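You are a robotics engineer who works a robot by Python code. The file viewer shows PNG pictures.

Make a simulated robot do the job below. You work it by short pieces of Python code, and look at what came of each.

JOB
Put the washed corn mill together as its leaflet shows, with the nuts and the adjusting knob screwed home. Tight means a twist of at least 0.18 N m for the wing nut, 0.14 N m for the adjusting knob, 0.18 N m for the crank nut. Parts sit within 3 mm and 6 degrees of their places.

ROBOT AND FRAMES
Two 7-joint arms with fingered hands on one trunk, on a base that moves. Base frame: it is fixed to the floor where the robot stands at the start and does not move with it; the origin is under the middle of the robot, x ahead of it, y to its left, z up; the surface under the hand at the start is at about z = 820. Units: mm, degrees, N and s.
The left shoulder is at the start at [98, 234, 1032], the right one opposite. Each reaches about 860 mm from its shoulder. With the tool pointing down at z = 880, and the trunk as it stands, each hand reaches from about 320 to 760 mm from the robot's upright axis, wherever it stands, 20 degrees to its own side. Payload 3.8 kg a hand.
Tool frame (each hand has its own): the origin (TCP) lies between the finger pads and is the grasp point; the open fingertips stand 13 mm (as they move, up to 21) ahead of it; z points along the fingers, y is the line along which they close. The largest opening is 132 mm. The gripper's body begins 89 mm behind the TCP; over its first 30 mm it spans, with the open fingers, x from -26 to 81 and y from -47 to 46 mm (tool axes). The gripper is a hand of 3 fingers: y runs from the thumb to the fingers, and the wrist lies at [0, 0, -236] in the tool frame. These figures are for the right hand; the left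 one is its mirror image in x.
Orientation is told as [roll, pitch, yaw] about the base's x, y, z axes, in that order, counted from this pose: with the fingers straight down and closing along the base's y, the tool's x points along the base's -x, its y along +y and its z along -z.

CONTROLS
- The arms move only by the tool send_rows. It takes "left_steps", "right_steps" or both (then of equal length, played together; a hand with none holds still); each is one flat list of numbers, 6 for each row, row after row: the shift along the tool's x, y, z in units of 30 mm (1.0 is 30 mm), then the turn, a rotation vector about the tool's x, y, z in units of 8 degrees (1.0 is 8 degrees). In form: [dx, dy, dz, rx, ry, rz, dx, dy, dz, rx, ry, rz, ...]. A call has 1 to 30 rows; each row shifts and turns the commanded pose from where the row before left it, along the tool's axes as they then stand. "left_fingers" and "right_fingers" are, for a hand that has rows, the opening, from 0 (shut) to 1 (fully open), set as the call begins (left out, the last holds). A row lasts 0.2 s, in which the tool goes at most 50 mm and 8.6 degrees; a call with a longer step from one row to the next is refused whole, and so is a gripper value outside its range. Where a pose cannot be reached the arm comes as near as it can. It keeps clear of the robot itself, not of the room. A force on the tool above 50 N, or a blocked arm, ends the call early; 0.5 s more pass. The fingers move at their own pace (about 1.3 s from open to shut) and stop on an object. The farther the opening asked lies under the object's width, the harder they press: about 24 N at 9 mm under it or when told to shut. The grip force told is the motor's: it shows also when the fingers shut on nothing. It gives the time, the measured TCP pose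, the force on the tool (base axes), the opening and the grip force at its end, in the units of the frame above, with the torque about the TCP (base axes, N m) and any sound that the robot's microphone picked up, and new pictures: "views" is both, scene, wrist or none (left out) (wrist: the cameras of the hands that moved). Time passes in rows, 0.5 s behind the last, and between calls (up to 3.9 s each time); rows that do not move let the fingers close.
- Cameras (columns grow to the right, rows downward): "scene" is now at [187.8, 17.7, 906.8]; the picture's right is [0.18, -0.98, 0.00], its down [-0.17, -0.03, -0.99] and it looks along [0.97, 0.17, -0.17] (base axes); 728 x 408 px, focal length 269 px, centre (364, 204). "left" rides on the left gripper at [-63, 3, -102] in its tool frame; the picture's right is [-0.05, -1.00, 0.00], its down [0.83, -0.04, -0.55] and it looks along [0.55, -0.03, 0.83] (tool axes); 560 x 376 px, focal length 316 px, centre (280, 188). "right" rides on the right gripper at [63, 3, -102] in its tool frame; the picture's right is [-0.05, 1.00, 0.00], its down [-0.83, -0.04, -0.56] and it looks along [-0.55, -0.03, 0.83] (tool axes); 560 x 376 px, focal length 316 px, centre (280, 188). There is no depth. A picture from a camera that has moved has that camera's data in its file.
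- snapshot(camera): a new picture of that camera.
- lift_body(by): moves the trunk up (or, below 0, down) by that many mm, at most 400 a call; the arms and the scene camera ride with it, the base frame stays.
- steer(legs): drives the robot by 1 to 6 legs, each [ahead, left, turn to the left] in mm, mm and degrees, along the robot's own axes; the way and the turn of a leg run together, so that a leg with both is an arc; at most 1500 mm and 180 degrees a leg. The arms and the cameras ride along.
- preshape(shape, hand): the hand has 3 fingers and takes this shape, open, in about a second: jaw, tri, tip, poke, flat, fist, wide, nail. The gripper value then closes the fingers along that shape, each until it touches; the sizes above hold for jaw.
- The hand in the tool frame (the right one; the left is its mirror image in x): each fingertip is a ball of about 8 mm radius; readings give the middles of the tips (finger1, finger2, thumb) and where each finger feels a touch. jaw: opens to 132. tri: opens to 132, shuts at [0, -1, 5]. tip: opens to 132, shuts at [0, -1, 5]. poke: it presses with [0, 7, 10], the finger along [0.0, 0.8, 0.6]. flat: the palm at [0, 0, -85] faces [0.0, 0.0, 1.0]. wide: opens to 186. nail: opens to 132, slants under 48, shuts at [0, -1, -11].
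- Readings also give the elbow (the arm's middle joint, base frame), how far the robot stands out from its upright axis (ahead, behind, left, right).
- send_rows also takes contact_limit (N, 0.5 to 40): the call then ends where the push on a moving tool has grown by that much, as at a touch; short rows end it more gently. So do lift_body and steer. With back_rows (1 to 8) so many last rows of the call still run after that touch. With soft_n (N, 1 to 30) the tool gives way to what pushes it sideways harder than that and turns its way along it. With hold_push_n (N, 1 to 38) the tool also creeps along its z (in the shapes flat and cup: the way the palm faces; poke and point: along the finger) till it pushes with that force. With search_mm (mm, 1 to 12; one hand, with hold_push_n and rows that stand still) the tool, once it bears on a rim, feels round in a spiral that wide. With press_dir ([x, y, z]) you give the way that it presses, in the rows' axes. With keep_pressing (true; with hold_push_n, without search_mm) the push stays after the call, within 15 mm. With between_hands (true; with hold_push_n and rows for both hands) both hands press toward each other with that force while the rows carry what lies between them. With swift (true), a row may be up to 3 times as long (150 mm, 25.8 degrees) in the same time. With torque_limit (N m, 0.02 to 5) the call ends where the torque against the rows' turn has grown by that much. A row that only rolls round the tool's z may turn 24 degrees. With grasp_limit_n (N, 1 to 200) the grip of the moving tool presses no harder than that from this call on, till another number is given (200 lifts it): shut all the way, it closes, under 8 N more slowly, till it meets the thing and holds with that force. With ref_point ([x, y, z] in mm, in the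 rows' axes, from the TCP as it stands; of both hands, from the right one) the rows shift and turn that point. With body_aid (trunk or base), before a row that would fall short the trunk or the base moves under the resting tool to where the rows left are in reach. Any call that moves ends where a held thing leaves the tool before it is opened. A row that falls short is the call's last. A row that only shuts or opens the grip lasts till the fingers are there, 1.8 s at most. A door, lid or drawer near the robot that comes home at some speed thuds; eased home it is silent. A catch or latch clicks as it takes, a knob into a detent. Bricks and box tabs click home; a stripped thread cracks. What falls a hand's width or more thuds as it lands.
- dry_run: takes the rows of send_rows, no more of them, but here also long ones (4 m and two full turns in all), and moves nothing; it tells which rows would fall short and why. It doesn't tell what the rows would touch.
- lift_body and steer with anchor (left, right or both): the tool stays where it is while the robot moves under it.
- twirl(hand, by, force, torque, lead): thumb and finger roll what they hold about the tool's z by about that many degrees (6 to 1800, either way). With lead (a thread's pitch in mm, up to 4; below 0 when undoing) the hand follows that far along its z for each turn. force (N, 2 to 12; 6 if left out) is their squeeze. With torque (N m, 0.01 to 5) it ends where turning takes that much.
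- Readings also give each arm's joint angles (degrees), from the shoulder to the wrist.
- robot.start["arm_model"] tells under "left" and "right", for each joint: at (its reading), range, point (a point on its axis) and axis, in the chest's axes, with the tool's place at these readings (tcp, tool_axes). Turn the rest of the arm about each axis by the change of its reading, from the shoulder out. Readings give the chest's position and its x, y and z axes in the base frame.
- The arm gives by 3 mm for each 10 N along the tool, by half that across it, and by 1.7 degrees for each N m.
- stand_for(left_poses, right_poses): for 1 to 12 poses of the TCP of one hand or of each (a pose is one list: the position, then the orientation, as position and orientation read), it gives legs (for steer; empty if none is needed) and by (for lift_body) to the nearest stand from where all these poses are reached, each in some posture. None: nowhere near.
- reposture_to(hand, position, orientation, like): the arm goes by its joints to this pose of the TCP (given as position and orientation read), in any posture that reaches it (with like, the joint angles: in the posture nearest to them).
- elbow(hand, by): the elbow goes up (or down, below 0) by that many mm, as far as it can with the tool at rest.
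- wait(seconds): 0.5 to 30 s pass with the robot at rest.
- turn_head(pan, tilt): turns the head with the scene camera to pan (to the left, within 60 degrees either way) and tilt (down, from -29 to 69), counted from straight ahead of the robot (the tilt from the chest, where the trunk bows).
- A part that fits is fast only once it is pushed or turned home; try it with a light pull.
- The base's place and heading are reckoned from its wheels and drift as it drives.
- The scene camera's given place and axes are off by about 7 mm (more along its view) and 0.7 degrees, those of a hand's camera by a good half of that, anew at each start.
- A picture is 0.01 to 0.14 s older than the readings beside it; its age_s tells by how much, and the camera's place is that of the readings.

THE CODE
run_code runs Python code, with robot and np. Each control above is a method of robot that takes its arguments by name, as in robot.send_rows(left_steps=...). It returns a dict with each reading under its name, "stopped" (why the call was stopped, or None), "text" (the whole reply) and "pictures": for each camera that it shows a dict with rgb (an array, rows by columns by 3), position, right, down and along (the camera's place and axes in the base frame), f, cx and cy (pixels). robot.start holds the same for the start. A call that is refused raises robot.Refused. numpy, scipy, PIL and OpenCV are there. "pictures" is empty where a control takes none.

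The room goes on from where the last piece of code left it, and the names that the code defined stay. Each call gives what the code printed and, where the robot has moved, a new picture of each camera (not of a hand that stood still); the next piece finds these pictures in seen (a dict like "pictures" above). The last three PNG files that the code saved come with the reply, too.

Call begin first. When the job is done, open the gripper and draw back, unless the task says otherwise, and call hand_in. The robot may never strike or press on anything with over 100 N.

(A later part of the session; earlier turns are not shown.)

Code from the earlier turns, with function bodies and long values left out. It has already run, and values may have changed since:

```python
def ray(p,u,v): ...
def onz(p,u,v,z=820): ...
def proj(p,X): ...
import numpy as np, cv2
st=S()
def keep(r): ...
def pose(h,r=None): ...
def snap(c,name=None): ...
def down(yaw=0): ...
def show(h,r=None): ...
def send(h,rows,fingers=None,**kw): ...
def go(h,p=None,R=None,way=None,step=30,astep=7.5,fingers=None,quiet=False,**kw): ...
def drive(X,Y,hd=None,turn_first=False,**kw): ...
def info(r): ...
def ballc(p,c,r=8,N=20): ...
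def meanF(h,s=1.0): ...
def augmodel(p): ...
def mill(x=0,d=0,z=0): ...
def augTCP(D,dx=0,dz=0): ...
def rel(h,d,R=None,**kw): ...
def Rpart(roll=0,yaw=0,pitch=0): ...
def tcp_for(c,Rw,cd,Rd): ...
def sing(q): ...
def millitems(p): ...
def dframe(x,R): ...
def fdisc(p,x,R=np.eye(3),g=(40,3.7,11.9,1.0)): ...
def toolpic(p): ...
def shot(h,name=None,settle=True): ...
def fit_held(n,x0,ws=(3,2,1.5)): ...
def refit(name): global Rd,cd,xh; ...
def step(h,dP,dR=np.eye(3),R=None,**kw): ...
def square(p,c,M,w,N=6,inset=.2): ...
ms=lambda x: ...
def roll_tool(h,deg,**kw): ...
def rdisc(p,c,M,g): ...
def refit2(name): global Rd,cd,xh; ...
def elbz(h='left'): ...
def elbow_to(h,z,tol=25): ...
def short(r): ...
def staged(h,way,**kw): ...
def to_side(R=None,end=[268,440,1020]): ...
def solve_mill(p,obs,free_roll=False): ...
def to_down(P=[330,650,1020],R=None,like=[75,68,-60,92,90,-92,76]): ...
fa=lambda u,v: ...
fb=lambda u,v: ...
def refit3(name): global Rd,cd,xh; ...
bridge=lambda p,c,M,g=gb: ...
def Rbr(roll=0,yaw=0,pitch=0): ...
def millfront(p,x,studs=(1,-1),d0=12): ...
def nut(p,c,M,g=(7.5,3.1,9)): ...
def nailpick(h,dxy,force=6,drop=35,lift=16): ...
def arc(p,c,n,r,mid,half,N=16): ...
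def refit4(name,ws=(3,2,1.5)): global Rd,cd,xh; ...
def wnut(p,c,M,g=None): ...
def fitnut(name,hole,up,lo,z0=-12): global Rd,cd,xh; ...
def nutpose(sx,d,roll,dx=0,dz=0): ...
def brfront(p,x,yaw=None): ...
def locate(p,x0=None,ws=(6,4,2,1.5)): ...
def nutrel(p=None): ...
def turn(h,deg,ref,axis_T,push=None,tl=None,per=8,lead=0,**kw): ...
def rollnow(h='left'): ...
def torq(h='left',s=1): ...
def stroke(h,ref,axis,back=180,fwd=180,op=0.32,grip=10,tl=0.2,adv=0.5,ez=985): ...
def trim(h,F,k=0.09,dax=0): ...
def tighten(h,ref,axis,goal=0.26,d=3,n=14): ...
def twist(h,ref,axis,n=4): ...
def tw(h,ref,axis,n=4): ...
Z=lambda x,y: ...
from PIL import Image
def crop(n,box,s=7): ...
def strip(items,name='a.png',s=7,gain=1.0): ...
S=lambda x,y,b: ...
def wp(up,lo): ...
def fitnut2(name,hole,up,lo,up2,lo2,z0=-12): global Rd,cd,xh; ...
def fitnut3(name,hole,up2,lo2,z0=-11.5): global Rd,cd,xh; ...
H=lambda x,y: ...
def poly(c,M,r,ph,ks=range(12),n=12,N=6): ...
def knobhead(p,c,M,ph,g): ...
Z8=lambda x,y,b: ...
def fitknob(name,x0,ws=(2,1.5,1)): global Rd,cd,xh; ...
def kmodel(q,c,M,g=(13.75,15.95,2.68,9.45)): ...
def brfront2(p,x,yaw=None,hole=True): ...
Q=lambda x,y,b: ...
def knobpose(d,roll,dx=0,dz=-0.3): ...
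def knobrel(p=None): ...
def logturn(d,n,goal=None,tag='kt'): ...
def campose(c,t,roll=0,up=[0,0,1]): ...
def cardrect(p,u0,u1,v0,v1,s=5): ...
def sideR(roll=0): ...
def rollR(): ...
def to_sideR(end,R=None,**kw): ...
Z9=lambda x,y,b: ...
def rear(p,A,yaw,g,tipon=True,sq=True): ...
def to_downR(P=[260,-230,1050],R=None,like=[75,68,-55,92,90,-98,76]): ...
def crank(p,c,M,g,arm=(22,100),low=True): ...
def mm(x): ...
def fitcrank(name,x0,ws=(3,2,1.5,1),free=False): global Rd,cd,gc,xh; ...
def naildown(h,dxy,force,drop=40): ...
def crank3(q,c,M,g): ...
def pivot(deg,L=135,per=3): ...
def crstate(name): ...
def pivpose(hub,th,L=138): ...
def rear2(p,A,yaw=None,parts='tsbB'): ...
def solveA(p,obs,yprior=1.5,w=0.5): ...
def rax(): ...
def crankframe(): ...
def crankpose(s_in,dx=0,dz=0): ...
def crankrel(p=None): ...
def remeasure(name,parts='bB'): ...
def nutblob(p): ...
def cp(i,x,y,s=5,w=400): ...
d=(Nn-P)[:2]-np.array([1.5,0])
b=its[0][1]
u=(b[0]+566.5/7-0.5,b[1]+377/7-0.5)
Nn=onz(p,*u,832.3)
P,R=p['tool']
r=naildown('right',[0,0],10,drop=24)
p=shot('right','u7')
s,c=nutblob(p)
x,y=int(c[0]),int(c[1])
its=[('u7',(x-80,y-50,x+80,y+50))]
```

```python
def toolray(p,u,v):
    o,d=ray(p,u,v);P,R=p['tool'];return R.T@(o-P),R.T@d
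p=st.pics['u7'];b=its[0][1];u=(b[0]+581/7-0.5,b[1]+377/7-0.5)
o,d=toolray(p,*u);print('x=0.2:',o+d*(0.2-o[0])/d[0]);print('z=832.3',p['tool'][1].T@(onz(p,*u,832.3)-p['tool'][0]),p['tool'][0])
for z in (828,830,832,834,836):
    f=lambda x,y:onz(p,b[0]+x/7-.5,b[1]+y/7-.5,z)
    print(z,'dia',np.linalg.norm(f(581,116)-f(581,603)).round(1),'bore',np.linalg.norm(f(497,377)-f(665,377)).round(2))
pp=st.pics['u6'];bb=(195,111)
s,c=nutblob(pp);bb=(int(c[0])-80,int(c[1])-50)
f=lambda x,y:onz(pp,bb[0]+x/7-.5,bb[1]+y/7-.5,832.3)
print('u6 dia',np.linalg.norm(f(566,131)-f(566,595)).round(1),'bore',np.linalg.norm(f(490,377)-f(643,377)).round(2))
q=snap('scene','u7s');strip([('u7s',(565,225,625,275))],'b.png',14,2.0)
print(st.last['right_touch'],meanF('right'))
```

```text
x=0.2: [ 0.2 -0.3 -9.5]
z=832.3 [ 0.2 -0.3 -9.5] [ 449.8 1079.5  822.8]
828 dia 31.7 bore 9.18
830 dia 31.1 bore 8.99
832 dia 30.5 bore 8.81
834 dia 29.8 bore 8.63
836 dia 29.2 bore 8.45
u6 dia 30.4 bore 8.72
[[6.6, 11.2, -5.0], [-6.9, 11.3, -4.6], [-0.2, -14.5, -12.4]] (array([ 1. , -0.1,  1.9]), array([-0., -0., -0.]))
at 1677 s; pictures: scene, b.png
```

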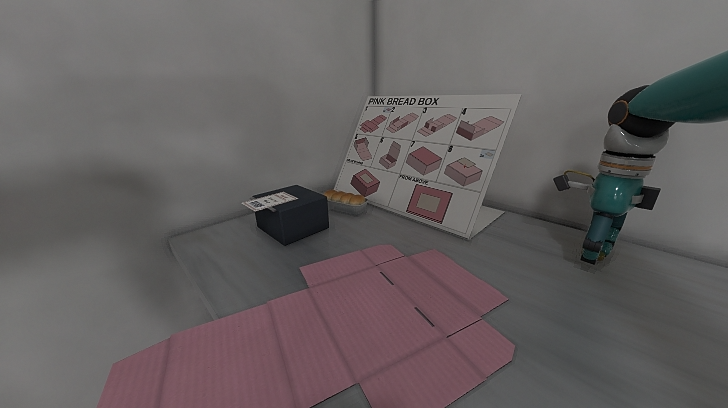

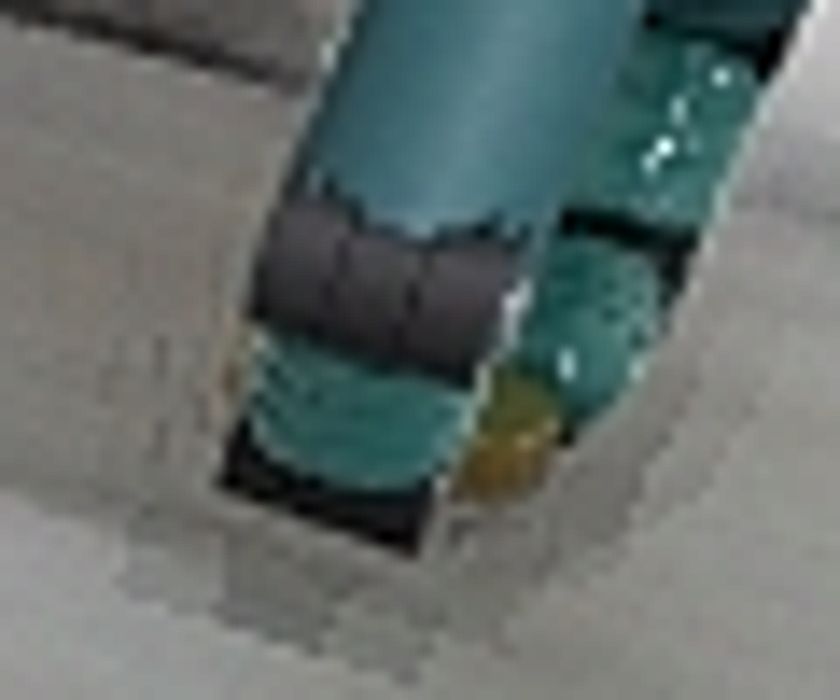

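```python
r=step('right',[0,0,1],quiet=True)
r=send('right',[[0]*6]*2,fingers=0.33)
r=step('right',[0,0,45],step=8)
r=keep(robot.preshape(shape='jaw',hand='right'))
r=send('right',[[0]*6]*2,fingers=0.33);print(r['right_fingertips'])
r=step('right',[0,0,-15],step=5)
p=shot('right','u8');s,c=nutblob(p);x,y=int(c[0]),int(c[1]);its=[('u8',(x-80,y-50,x+80,y+50))];strip(its,'a.png',7,1.1);print(its)
```

```text
right t=1681.0 p=[ 451.4 1078.3  866.6] z=[-0.005, 0.0, -1.0] y=[1.0, -0.005, -0.005] F=[ 0.9  0.1 -0.4] M=[-0.0, -0.04, 0.02] w=41.7 g=0.0 elb=[ 241.  879. 1181.] q=[86.5, 46.1, -103.8, 33.8, 119.0, -72.1, 49.0] 
[[11.7, 27.7, 4.7], [-11.8, 27.6, 4.9], [-0.3, -29.4, 3.5]]
right t=1685.4 p=[ 451.3 1078.5  851.7] z=[-0.005, 0.0, -1.0] y=[1.0, -0.003, -0.005] F=[ 0.5 -0.4 -0.2] M=[0.0, 0.01, 0.0] w=41.9 g=0.0 elb=[ 241.  886. 1169.] q=[84.8, 44.6, -103.2, 31.4, 118.9, -71.5, 48.0] 
[('u8', (191, 95, 351, 195))]
at 1686 s; pictures: scene, right, left, a.png
```

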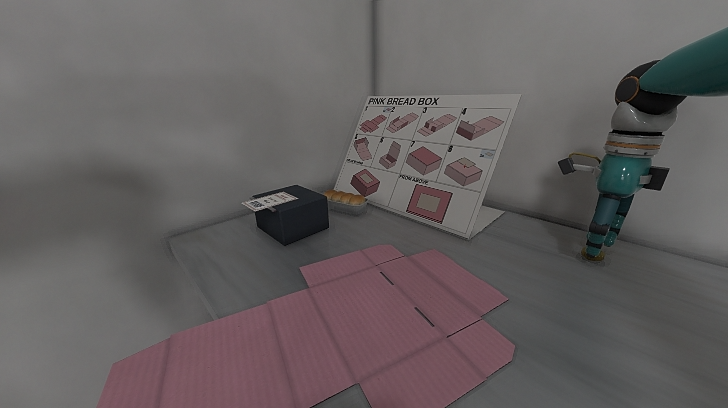

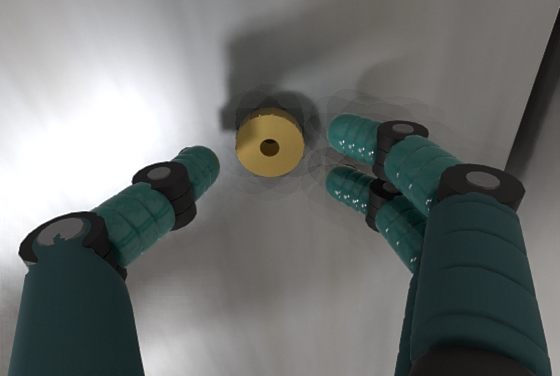

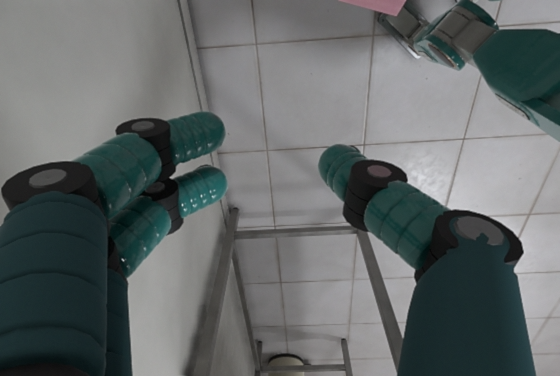

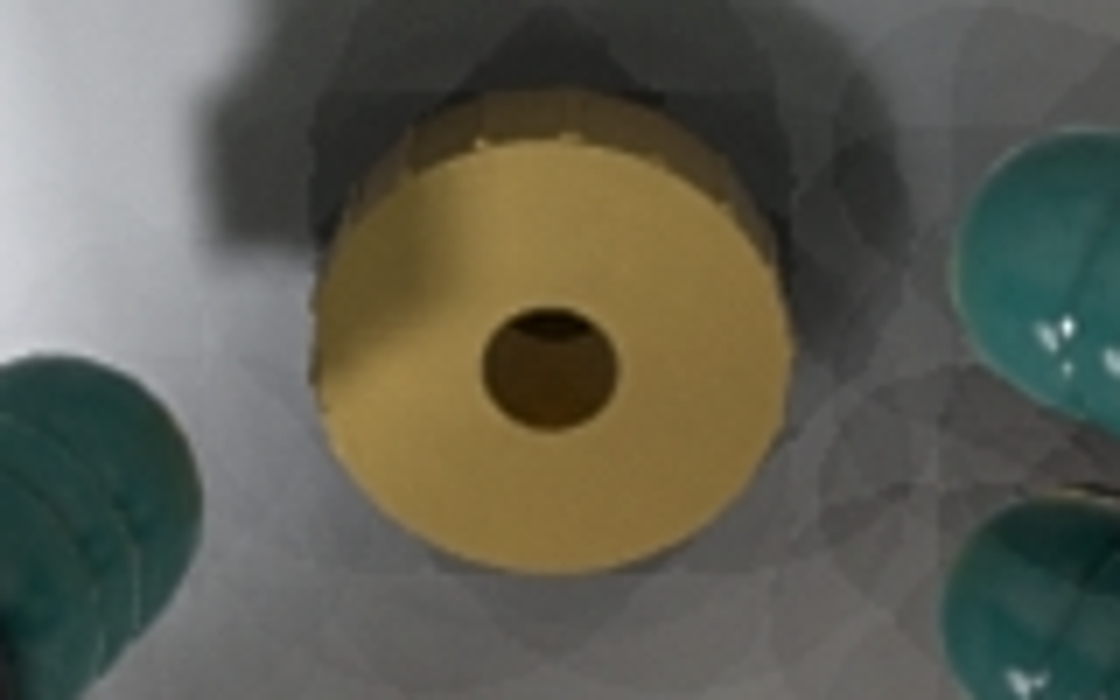

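```python
p=st.pics['u8'];b=its[0][1];u=(b[0]+551.5/7-0.5,b[1]+370.5/7-0.5)
Nn=onz(p,*u,832.8);P,R=p['tool'];rel=R.T@(Nn-P);print(Nn,P,rel)
d=R@np.array([rel[0],rel[1]-0.8,0])
r=step('right',[d[0],d[1],0],quiet=True)
r=step('right',[0,0,-25],step=2,contact_limit=3);print(r['stopped'],r.get('right_touch'))
print(meanF('right',0.5))
r=step('right',[0,0,1.5],quiet=True);print(meanF('right',0.5),pose('right')[0])
r=send('right',[[0]*6]*4,fingers=0,grasp_limit_n=10);show('right');print(r['right_fingertips'])
p=shot('right','u9');s,c=nutblob(p);x,y=int(c[0]),int(c[1]);its=[('u9',(x-80,y-50,x+80,y+50))];strip(its,'a.png',7,1.1);print(its)
```

```text
[ 449.2 1079.6  832.8] [ 450.4 1078.8  853. ] [ 0.8 -1.1 20.2]
right t=1689.1 p=[ 448.6 1081.   840.6] z=[-0.005, 0.002, -1.0] y=[1.0, -0.005, -0.005] F=[-0.3  0.7 -0.3] M=[0.03, 0.0, -0.02] w=42.0 g=0.1 elb=[ 239.  884. 1159.] q=[83.5, 43.6, -102.4, 30.4, 118.2, -70.8, 47.9] STOP stopped in row 11 (right hand): the force on the tool changed by as much as was asked; the commanded pose now lies on the row's line, as far along as the tool got
stopped in row 11 (right hand): the force on the tool changed by as much as was asked; the commanded pose now lies on the row's line, as far along as the tool got None
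(array([-0.4, -1. , -0.5]), array([0., 0., 0.]))
(array([-0.1, -0.2,  0.1]), array([-0.,  0.,  0.])) [ 448.7 1079.   845.7]
right t=1692.9 p=[ 448.4 1078.9  846.1] z=[-0.007, 0.002, -1.0] y=[1.0, -0.005, -0.007] F=[-0.3  0.6  1.7] M=[-0.01, -0.01, 0.02] w=10.6 g=7.6 elb=[ 240.  884. 1166.] q=[84.2, 44.4, -102.3, 31.9, 118.0, -71.1, 48.6] 
    right_touch [[7.3, 13.0, 14.1], [-7.2, 13.2, 13.7], [-5.0, -12.5, 13.0]]
[[11.6, 14.5, 4.6], [-11.9, 14.2, 4.2], [-0.4, -11.9, 4.0]]
[('u9', (198, 113, 358, 213))]
at 1693 s; pictures: scene, right, a.png
```

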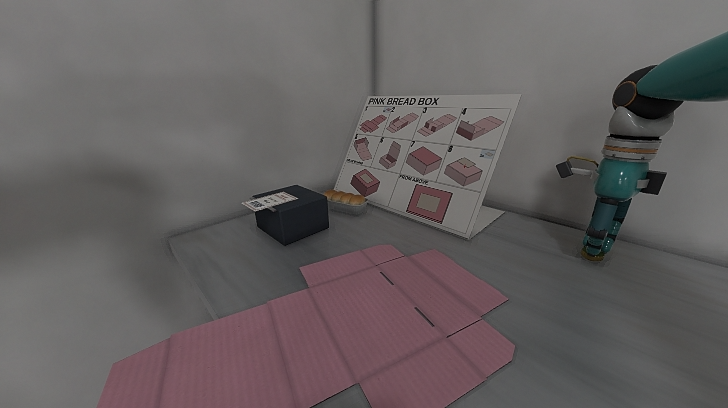

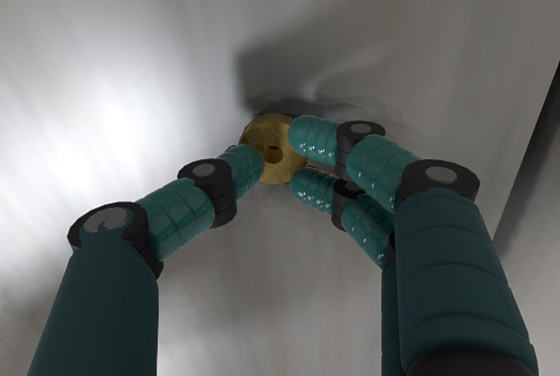

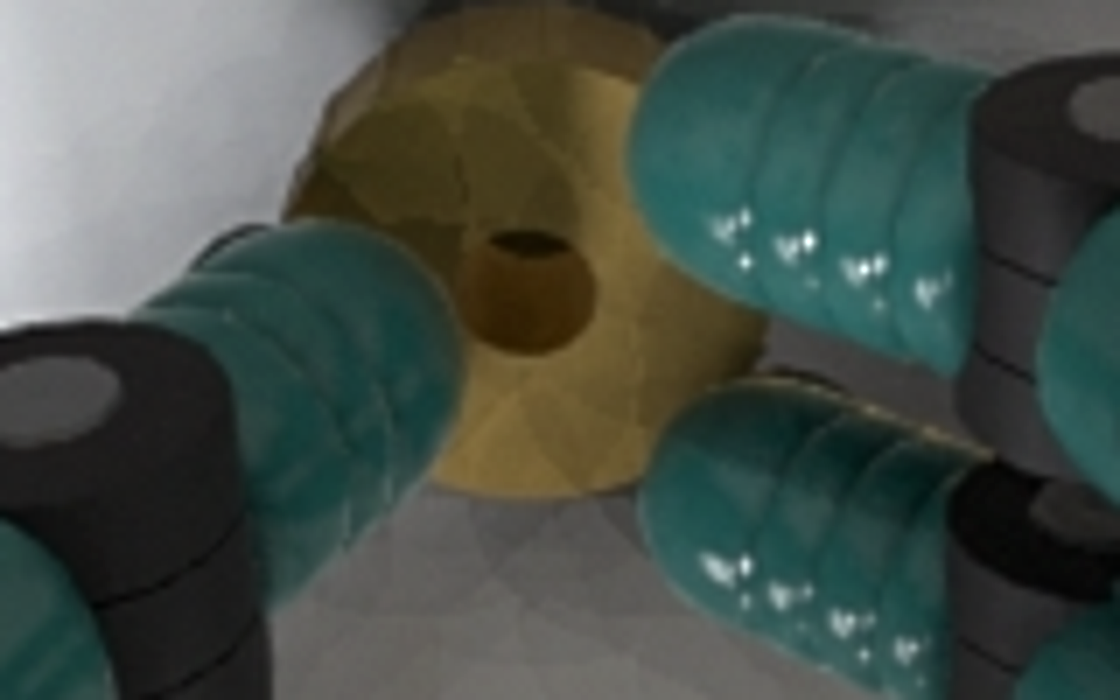

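```python
r=step('right',[0,0,3],quiet=True)
r=send('right',[[0]*6]*2,fingers=0.33);show('right')
p=shot('right','u10');s,c=nutblob(p);x,y=int(c[0]),int(c[1]);its=[('u10',(x-80,y-50,x+80,y+50))];strip(its,'a.png',7,1.1);print(its)
```

```text
right t=1695.2 p=[ 447.8 1079.7  849.4] z=[-0.005, -0.002, -1.0] y=[1.0, -0.005, -0.005] F=[-0.1  0.3  0.1] M=[0.0, 0.0, 0.0] w=42.0 g=0.1 elb=[ 239.  882. 1169.] q=[84.5, 44.9, -102.3, 32.5, 117.8, -71.2, 48.9] 
[('u10', (194, 101, 354, 201))]
at 1696 s; pictures: scene, right, a.png
```

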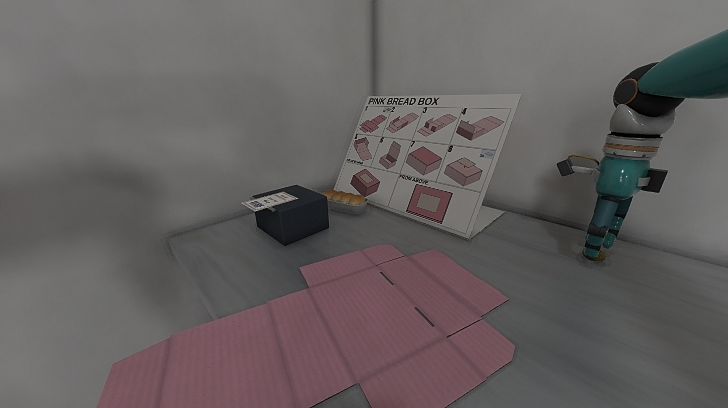

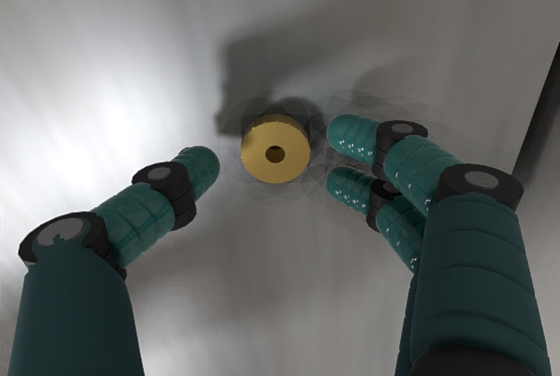

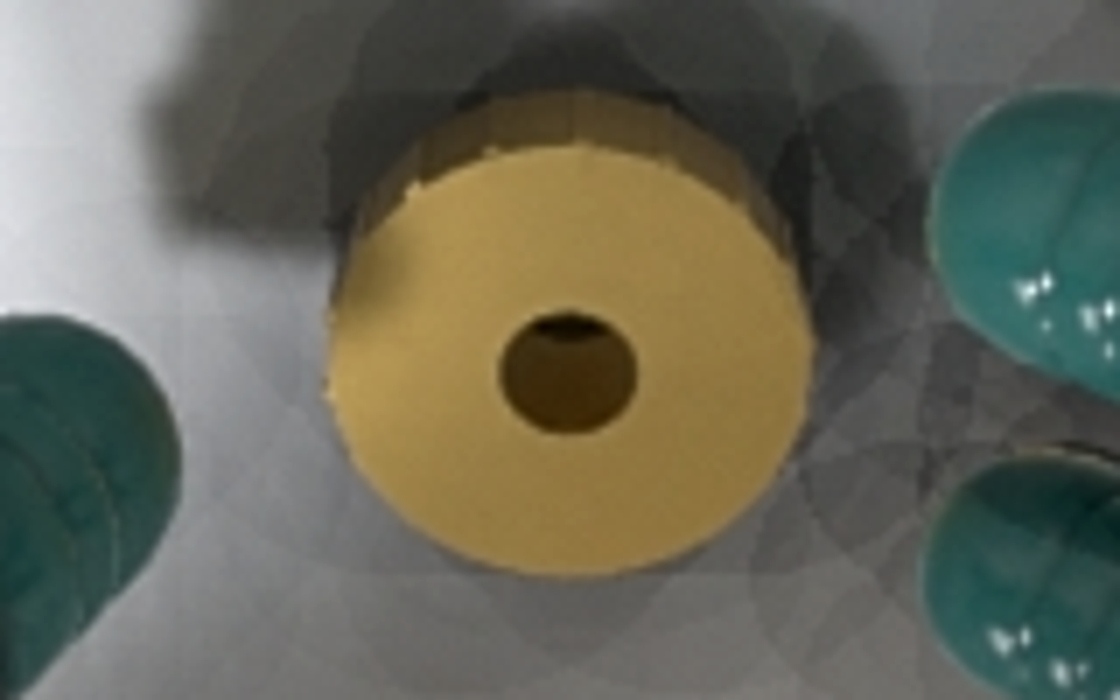

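```python
p=st.pics['u10'];b=its[0][1];u=(b[0]+569.5/7-0.5,b[1]+374/7-0.5)
Nn=onz(p,*u,832.8);P,R=p['tool'];rel=R.T@(Nn-P);print(Nn,P,rel)
d=R@np.array([rel[0],rel[1]-0.8,0])
r=step('right',[d[0],d[1],-10],step=2.5,quiet=True);F,M=meanF('right',0.5);print(pose('right')[0],F)
for i in range(6):
    r=step('right',[0,0,-1.2],quiet=True);F,M=meanF('right',0.6);print(pose('right')[0],F,st.last.get('right_touch'))
    if F[2]>1.2: break
p=shot('right','u11');s,c=nutblob(p);x,y=int(c[0]),int(c[1]);its=[('u11',(x-80,y-50,x+80,y+50))];strip(its,'a.png',7,1.1);print(its)
```

```text
[ 448.3 1080.   832.8] [ 446.9 1080.5  850.1] [-0.5  1.5 17.3]
[ 448.1 1077.1  839.4] [ 0.4 -0.1 -0.1]
[ 448.6 1080.7  839.1] [ 0.7 -0.  -0.1] None
[ 449.  1079.3  836.3] [ 0.2 -1.1 -0.1] None
[ 449.3 1079.4  835.3] [-0.9  0.2 -0.5] None
[ 448.  1079.9  835.7] [ 0.2 -1.3  1.5] [[10.6, 29.3, 15.2], [-12.5, 29.5, 15.2], None]
[('u11', (192, 116, 352, 216))]
at 1702 s; pictures: scene, right, a.png
```

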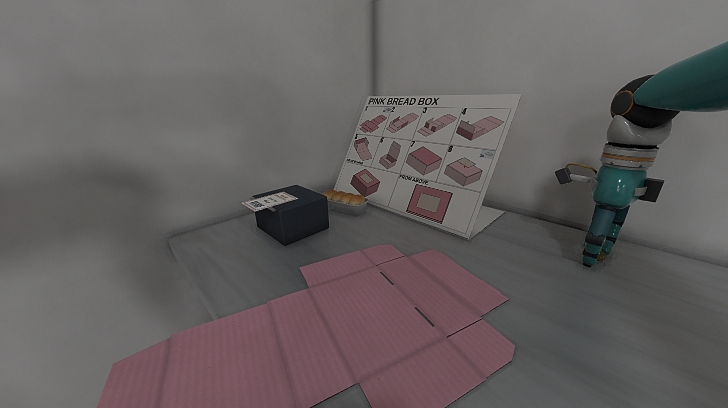

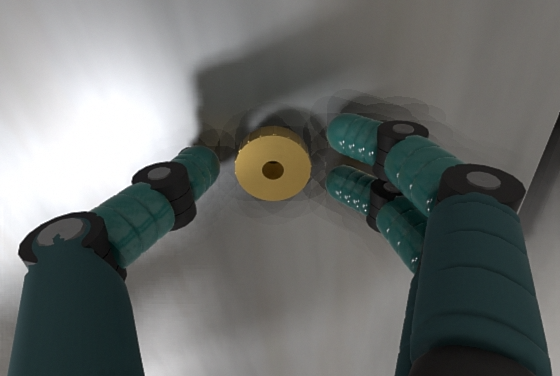

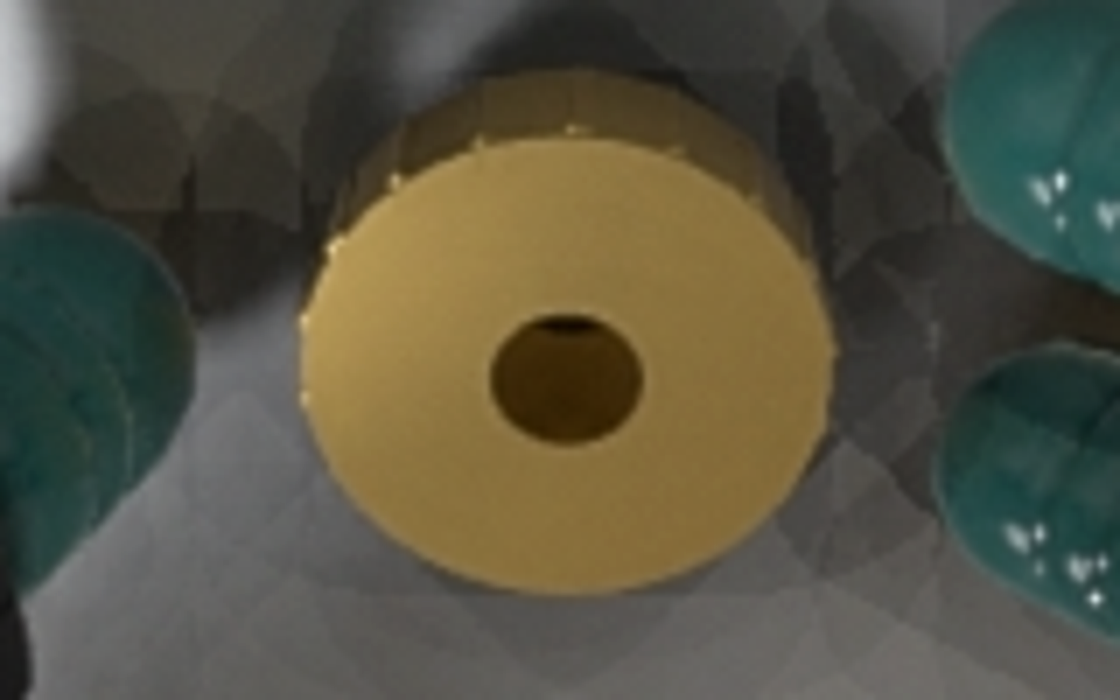

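```python
r=step('right',[0,0,0.7],quiet=True)
r=send('right',[[0]*6]*4,fingers=0,grasp_limit_n=10);show('right');print(r['right_fingertips'])
p=shot('right','u12')
if 20<r['right_gripper_width']<32:
    r=send('right',[[0]*6]*3,fingers=0,grasp_limit_n=18)
    r=step('right',[0,0,24],step=4);print(r['right_fingertips'])
p=shot('right','u13');strip([('u12',(222,115,322,215)),('u13',(222,115,322,215))],'a.png',7,1.2)
```

```text
right t=1704.9 p=[ 448.1 1079.9  835.8] z=[-0.005, -0.002, -1.0] y=[1.0, -0.005, -0.005] F=[0.7 0.4 1. ] M=[-0.05, -0.02, -0.01] w=19.8 g=8.6 elb=[ 238.  888. 1156.] q=[82.8, 43.0, -101.5, 29.2, 117.7, -70.8, 47.4] 
    right_touch [[7.1, 14.6, 4.1], [-7.8, 14.9, 6.4], [-0.3, -11.9, 4.0]]
[[12.8, 17.7, 5.0], [-11.7, 19.4, 6.2], [-0.2, -18.2, 3.8]]
at 1706 s; pictures: scene, right, a.png
```

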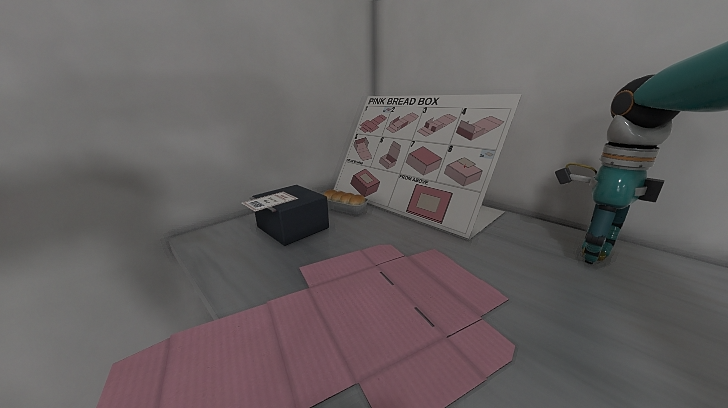

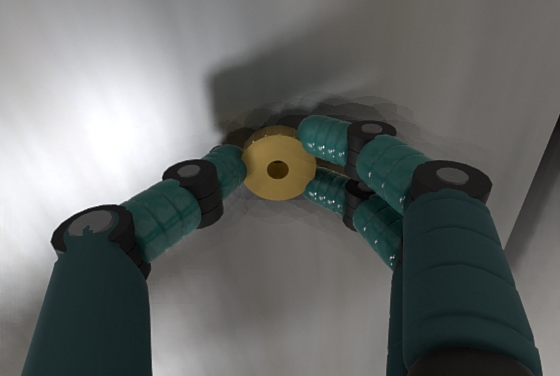

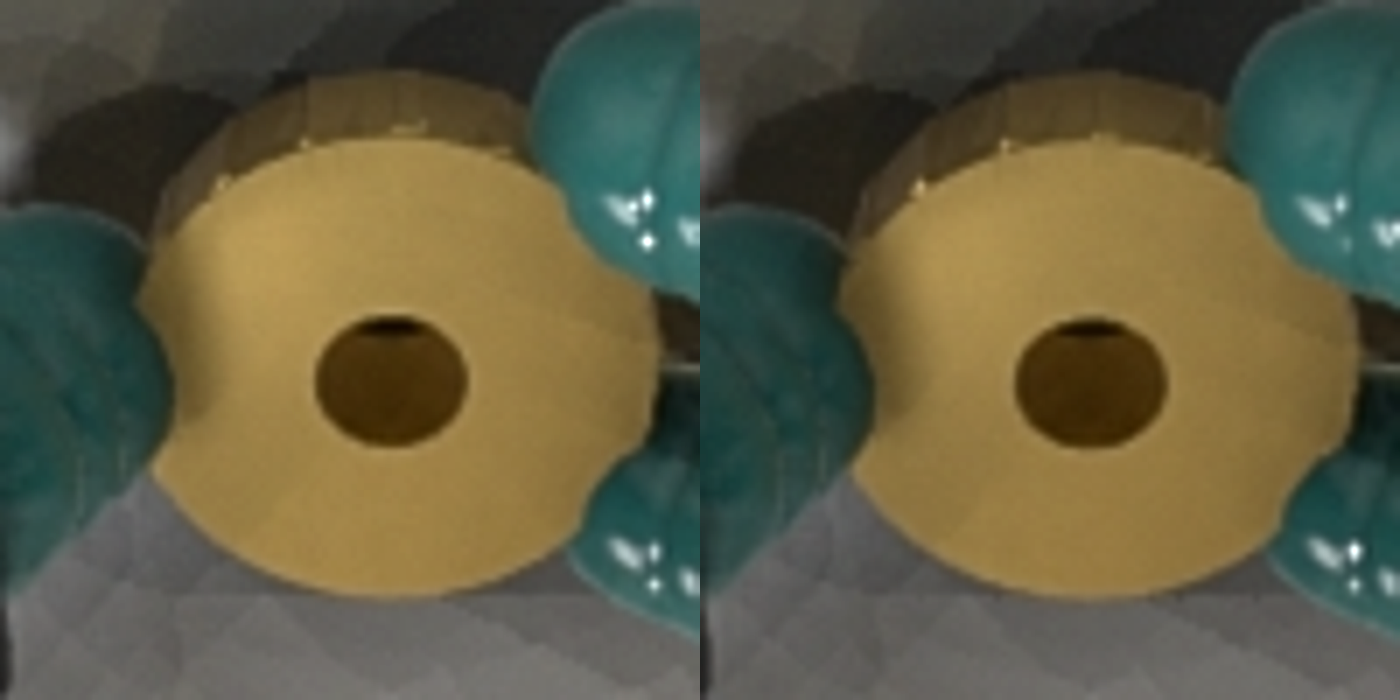

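```python
r=send('right',[[0]*6]*3,fingers=0,grasp_limit_n=14);show('right')
r=step('right',[0,0,16],step=4);print(r['right_fingertips'])
p=shot('right','u14');strip([('u13',(222,115,322,215)),('u14',(222,115,322,215))],'a.png',7,1.2)
q=snap('scene','u14s');strip([('u14s',(565,215,625,275))],'b.png',12,2.0)
```

```text
right t=1706.6 p=[ 447.9 1080.   835.5] z=[-0.005, -0.002, -1.0] y=[1.0, -0.005, -0.005] F=[ 0.  -0.3 -0.1] M=[0.02, 0.0, -0.02] w=20.1 g=13.9 elb=[ 238.  888. 1156.] q=[82.7, 43.0, -101.5, 29.2, 117.7, -70.8, 47.4] 
    right_touch [[6.5, 13.6, 5.1], [-8.0, 14.7, 4.8], [0.6, -11.6, 3.8]]
right t=1707.7 p=[ 450.3 1079.6  851.9] z=[-0.003, -0.002, -1.0] y=[1.0, -0.005, -0.003] F=[ 0.4  0.2 -0.4] M=[0.01, 0.02, -0.01] w=20.1 g=13.8 elb=[ 240.  882. 1167.] q=[84.4, 45.1, -101.4, 32.5, 116.9, -71.5, 49.0] 
    right_touch [[7.0, 13.7, 5.1], [-8.1, 14.9, 4.7], [-0.4, -11.6, 4.6]]
[[12.8, 17.7, 5.0], [-12.1, 18.6, 5.3], [-0.2, -18.2, 3.8]]
at 1708 s; pictures: scene, right, a.png, b.png
```

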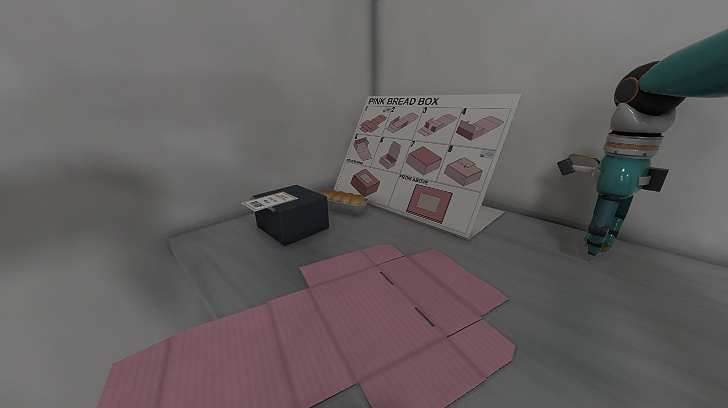

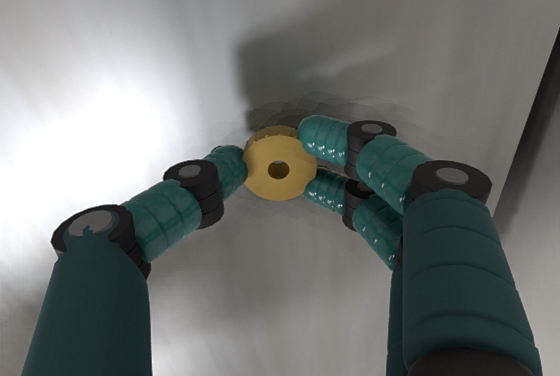

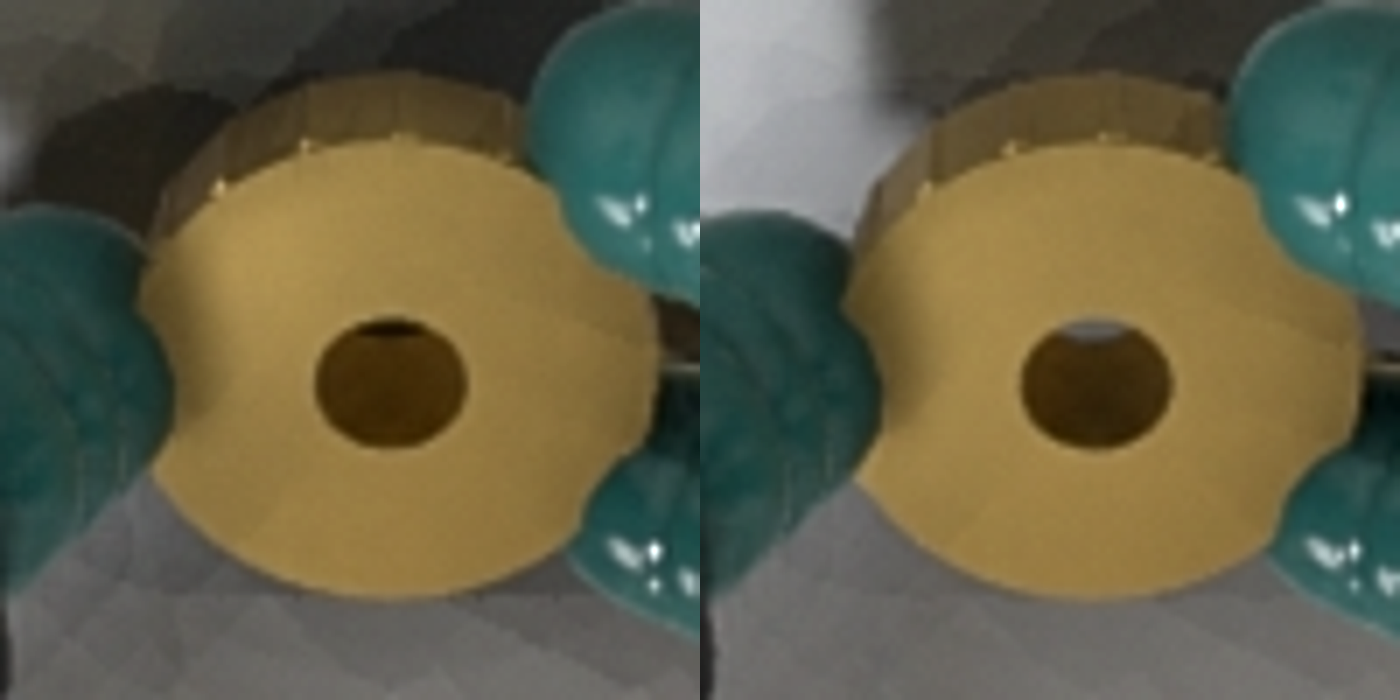

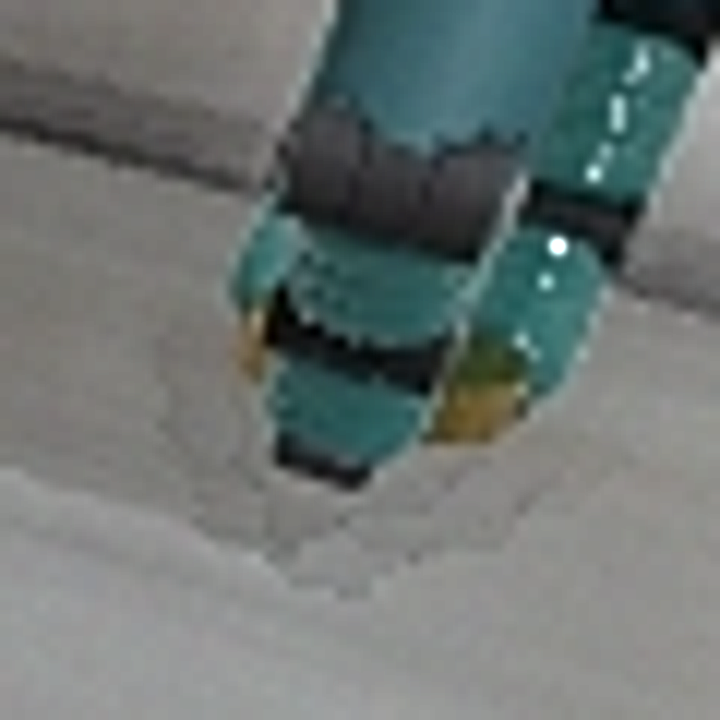

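```python
r=go('right',way=[([448,1075,900],down(-90)),([440,1020,1000],down(-90)),([400,1000,1070],down(-90))],step=20);info(r)
r=keep(robot.turn_head(pan=-38,tilt=0));q=snap('scene','u15s');P,R=pose('right');u=proj(q,P+R@np.array([0,1,10]));print(u,q['position'])
strip([('u15s',(int(u[0])-30,int(u[1])-30,int(u[0])+30,int(u[1])+30))],'b.png',14,1.6)
```

```text
right t=1711.5 p=[ 400.6  999.5 1069.4] z=[-0.0, 0.002, -1.0] y=[1.0, 0.003, 0.0] F=[-0.1  0.1  0.2] M=[0.02, -0.01, -0.02] w=20.1 g=13.7 elb=[ 251.  741. 1319.] q=[109.5, 76.2, -102.6, 75.4, 113.3, -85.5, 65.1] 
    right_touch [[6.7, 13.8, 4.8], [-8.3, 15.1, 5.3], [-0.4, -12.0, 4.7]]
  > right joints allow a turn about the tool's z of: [110.0, -240.0]
[405.7 237.9] [ -74.4  988.  1119. ]
at 1713 s; pictures: scene, right, b.png
```

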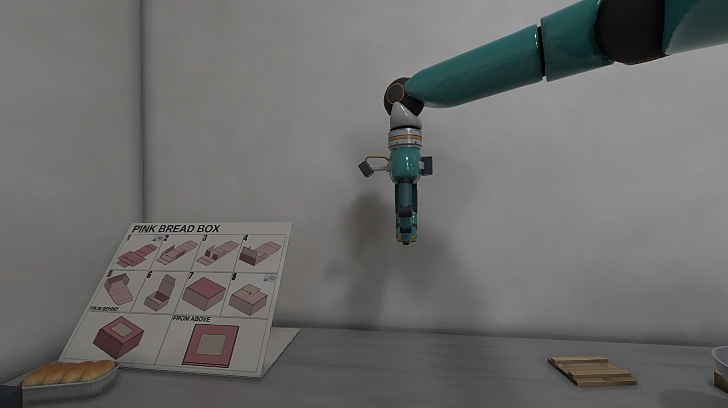

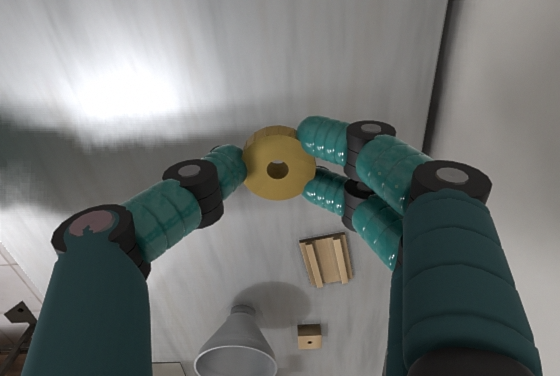

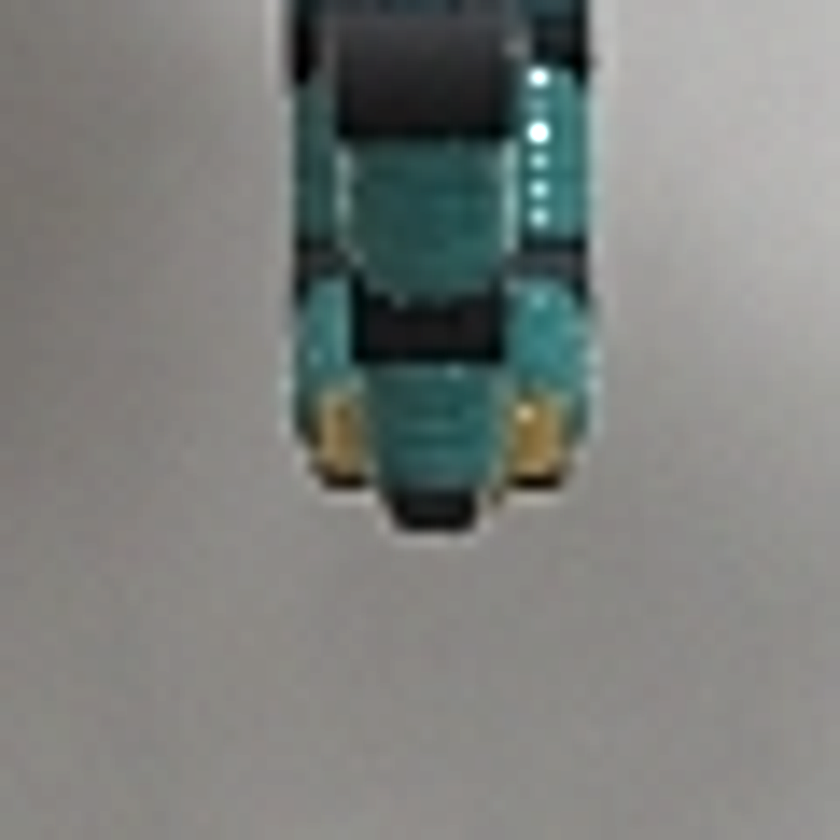

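```python
r=keep(robot.turn_head(pan=0,tilt=22))
r=go('right',[468,858,1070],down(-90),step=25);info(r)
r=drive(-300,890,48);r=drive(-300,140,48);show('right');r=drive(-284,-290,48);show('right')
```

```text
right t=1716.8 p=[ 465.7  857.4 1066. ] z=[0.002, -0.003, -1.0] y=[1.0, -0.005, 0.002] F=[ 0.9  0.6 -0.1] M=[0.02, 0.0, -0.02] w=19.9 g=14.0 elb=[ 242.  664. 1309.] q=[107.1, 89.9, -105.6, 70.8, 111.6, -87.0, 46.8] 
    right_touch [[8.5, 13.7, 4.7], [-7.3, 14.2, 5.0], [-0.1, -12.1, 3.7]]
  > right joints allow a turn about the tool's z of: [130.0, -220.0]
base [-299.3  889.8   48.1] None [524.0, 280.0, 592.0, 608.0]
base [-305.7  127.4   48.6] None [523.0, 280.0, 592.0, 608.0]
right t=1723.2 p=[ 401.9  102.  1066.8] z=[0.003, 0.003, -1.0] y=[1.0, 0.002, 0.003] F=[0.5 0.2 0. ] M=[0.03, -0.02, -0.01] w=19.9 g=14.5 elb=[ 176.  -97. 1308.] q=[107.2, 90.2, -105.5, 71.2, 111.6, -86.7, 46.9] 
    right_touch [[7.9, 14.4, 4.9], [-8.1, 13.9, 5.1], [0.2, -12.0, 3.9]]
base [-282.8 -287.5   48. ] None [524.0, 280.0, 593.0, 607.0]
right t=1727.0 p=[ 425.8 -323.7 1067.3] z=[0.004, 0.003, -1.0] y=[1.0, -0.016, 0.003] F=[-0.5  0.8 -0.8] M=[0.05, -0.02, -0.04] w=19.9 g=14.2 elb=[ 198. -519. 1307.] q=[107.2, 90.2, -105.5, 71.2, 111.6, -86.7, 46.9] 
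    right_touch [[7.7, 13.8, 5.1], [-8.0, 14.0, 4.7], [0.1, -11.5, 3.4]]
at 1727 s; pictures: scene, right, left
```

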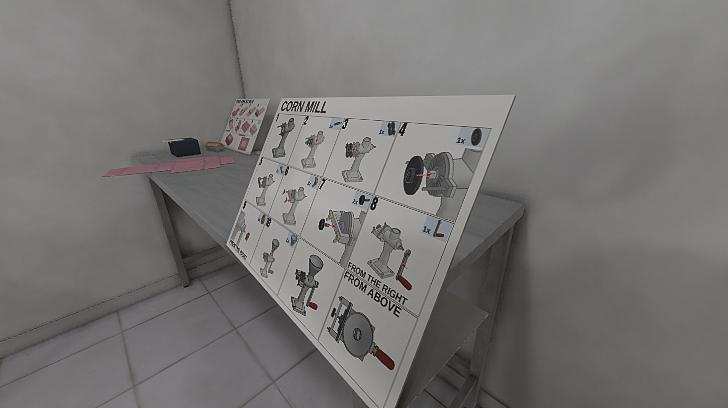

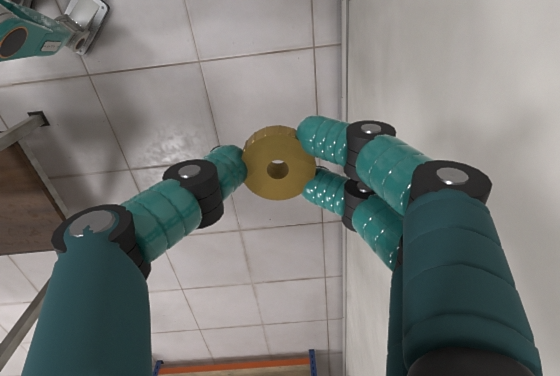

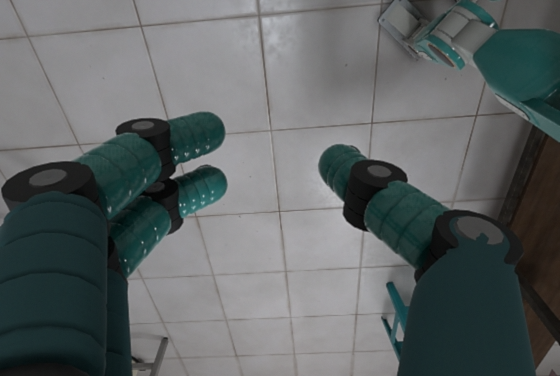

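```python
r=go('right',[340,-260,1040],down(-90),step=25);info(r)
r=drive(-244,-256,41.5)
r=go('right',[320,-190,1020],down(-90),step=25);info(r)
print(to_sideR([262,70,1000]));show('right')
p=shot('right','v1');Image.fromarray(p['rgb']).resize((1120,752),Image.LANCZOS).save('a.png')
```

```text
right t=1728.5 p=[ 338.9 -260.  1047.1] z=[0.009, 0.014, -1.0] y=[1.0, 0.005, 0.009] F=[ 0.3 -0.9 -0.2] M=[0.01, 0.02, 0.02] w=19.9 g=14.4 elb=[ 194. -524. 1313.] q=[107.7, 91.4, -102.3, 93.2, 109.1, -82.1, 66.9] 
    right_touch [[7.3, 14.0, 5.2], [-8.2, 15.0, 4.6], [0.1, -12.4, 4.0]]
  > right joints allow a turn about the tool's z of: [100.0, -240.0]
base [-245.  -256.    41.4] None [512.0, 280.0, 592.0, 588.0]
right t=1732.6 p=[ 318.1 -190.7 1026.8] z=[0.009, 0.016, -1.0] y=[1.0, 0.002, 0.009] F=[-0.3 -0.3 -0.3] M=[-0.04, 0.01, 0.01] w=19.9 g=13.7 elb=[ 226. -477. 1314.] q=[107.5, 78.3, -100.5, 98.1, 108.8, -77.5, 78.1] 
    right_touch [[8.1, 13.3, 4.4], [-7.9, 13.7, 5.3], [0.0, -11.5, 4.2]]
  > right joints allow a turn about the tool's z of: [100.0, -250.0]
    [ 325. -121. 1018.] 1151 [ 57.  69. -33.  99.  88. -82.  80.]
    [ 299.  -72. 1032.] 1084 [ 41.  63. -17. 107.  84. -65.  79.]
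    [ 286.  -18. 1031.] 1014 [ 32.  51. -14. 107.  81. -45.  70.]
    [261.  69. 998.] 935 [ 30.  30. -16.  94.  91. -28.  38.]
True
right t=1740.9 p=[261.   69.1 998.4] z=[0.003, 1.0, 0.0] y=[1.0, -0.003, -0.002] F=[ 0.2  0.9 -0.9] M=[-0.01, 0.01, -0.04] w=19.5 g=13.8 elb=[ 134. -428.  935.] q=[30.1, 29.5, -16.1, 93.9, 91.3, -27.9, 38.1] 
    right_touch [[7.9, 13.8, 5.3], [-7.7, 14.8, 4.9], [0.3, -10.8, 3.7]]
at 1741 s; pictures: scene, right, left, a.png
```

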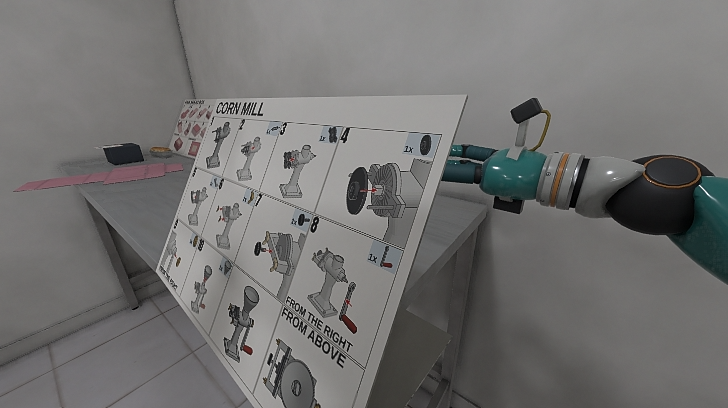

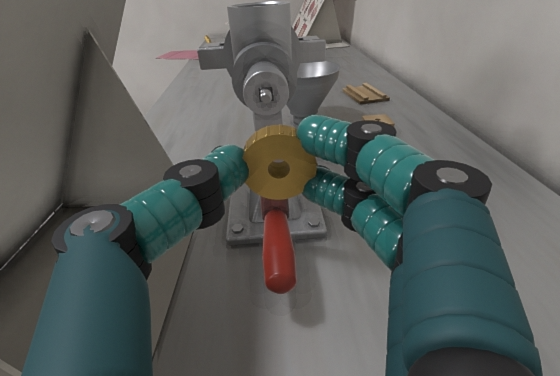

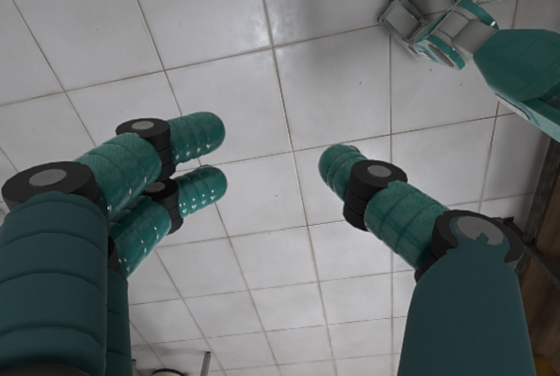

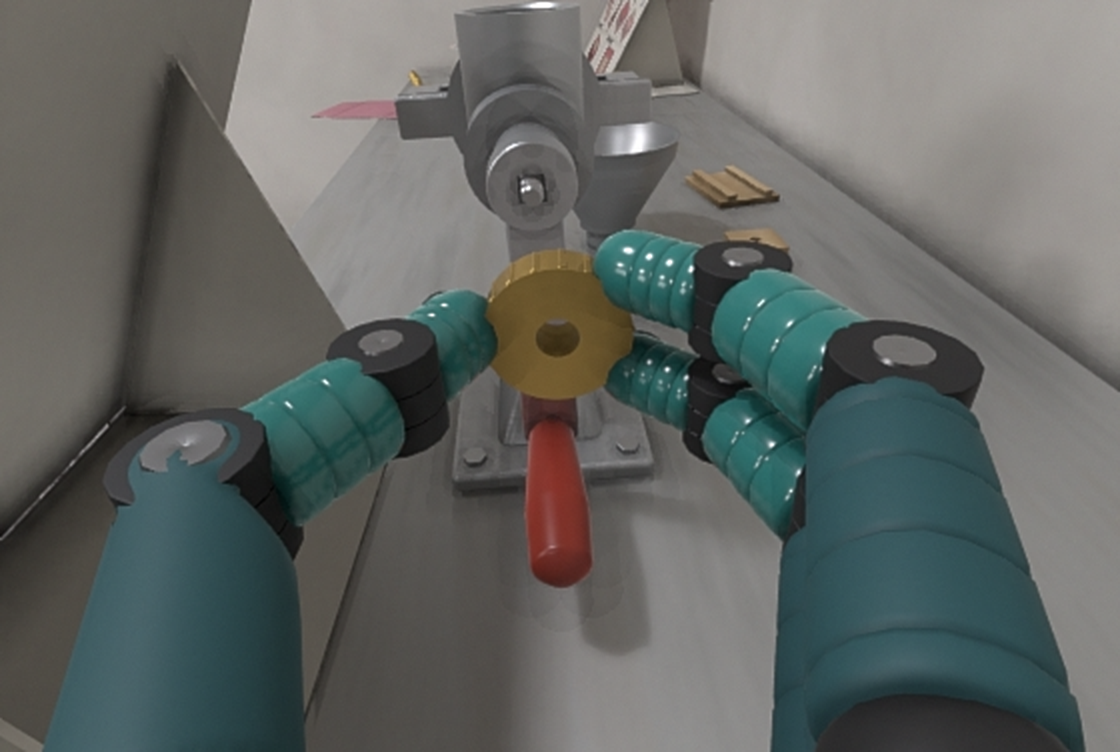

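```python
print(st.LM,st.A,st.ry,st.rg)
strip([('v1',(240,65,295,120)),('v1',(225,215,250,240)),('v1',(300,210,325,235))],'a.png',12,1.2)
x=solveA(st.pics['v1'],{'tip':(532,190.5),'bl':(475,455),'br':(627,444)})
```

```text
{'bl': array([ -42.3,   47.7, -154.5]), 'br': array([  41.4,   46.9, -154.5]), 'hop': array([  69.8,  355.6, -170.3]), 'cr1': array([ 200.8,  448.3, -170.3]), 'cr2': array([ 272.6,  457.4, -170.3]), 'tip': array([0., 0., 0.])} [252.3 171.1 990.6] 2.3 [13.8 28.4 14.9 47.5 26.7]
[254.85, 176.41, 994.26, 2.46] [ 0.   0.3 -0.9 -0.5  0.9 -0.1  0.5]
at 1741 s; pictures: a.png
```

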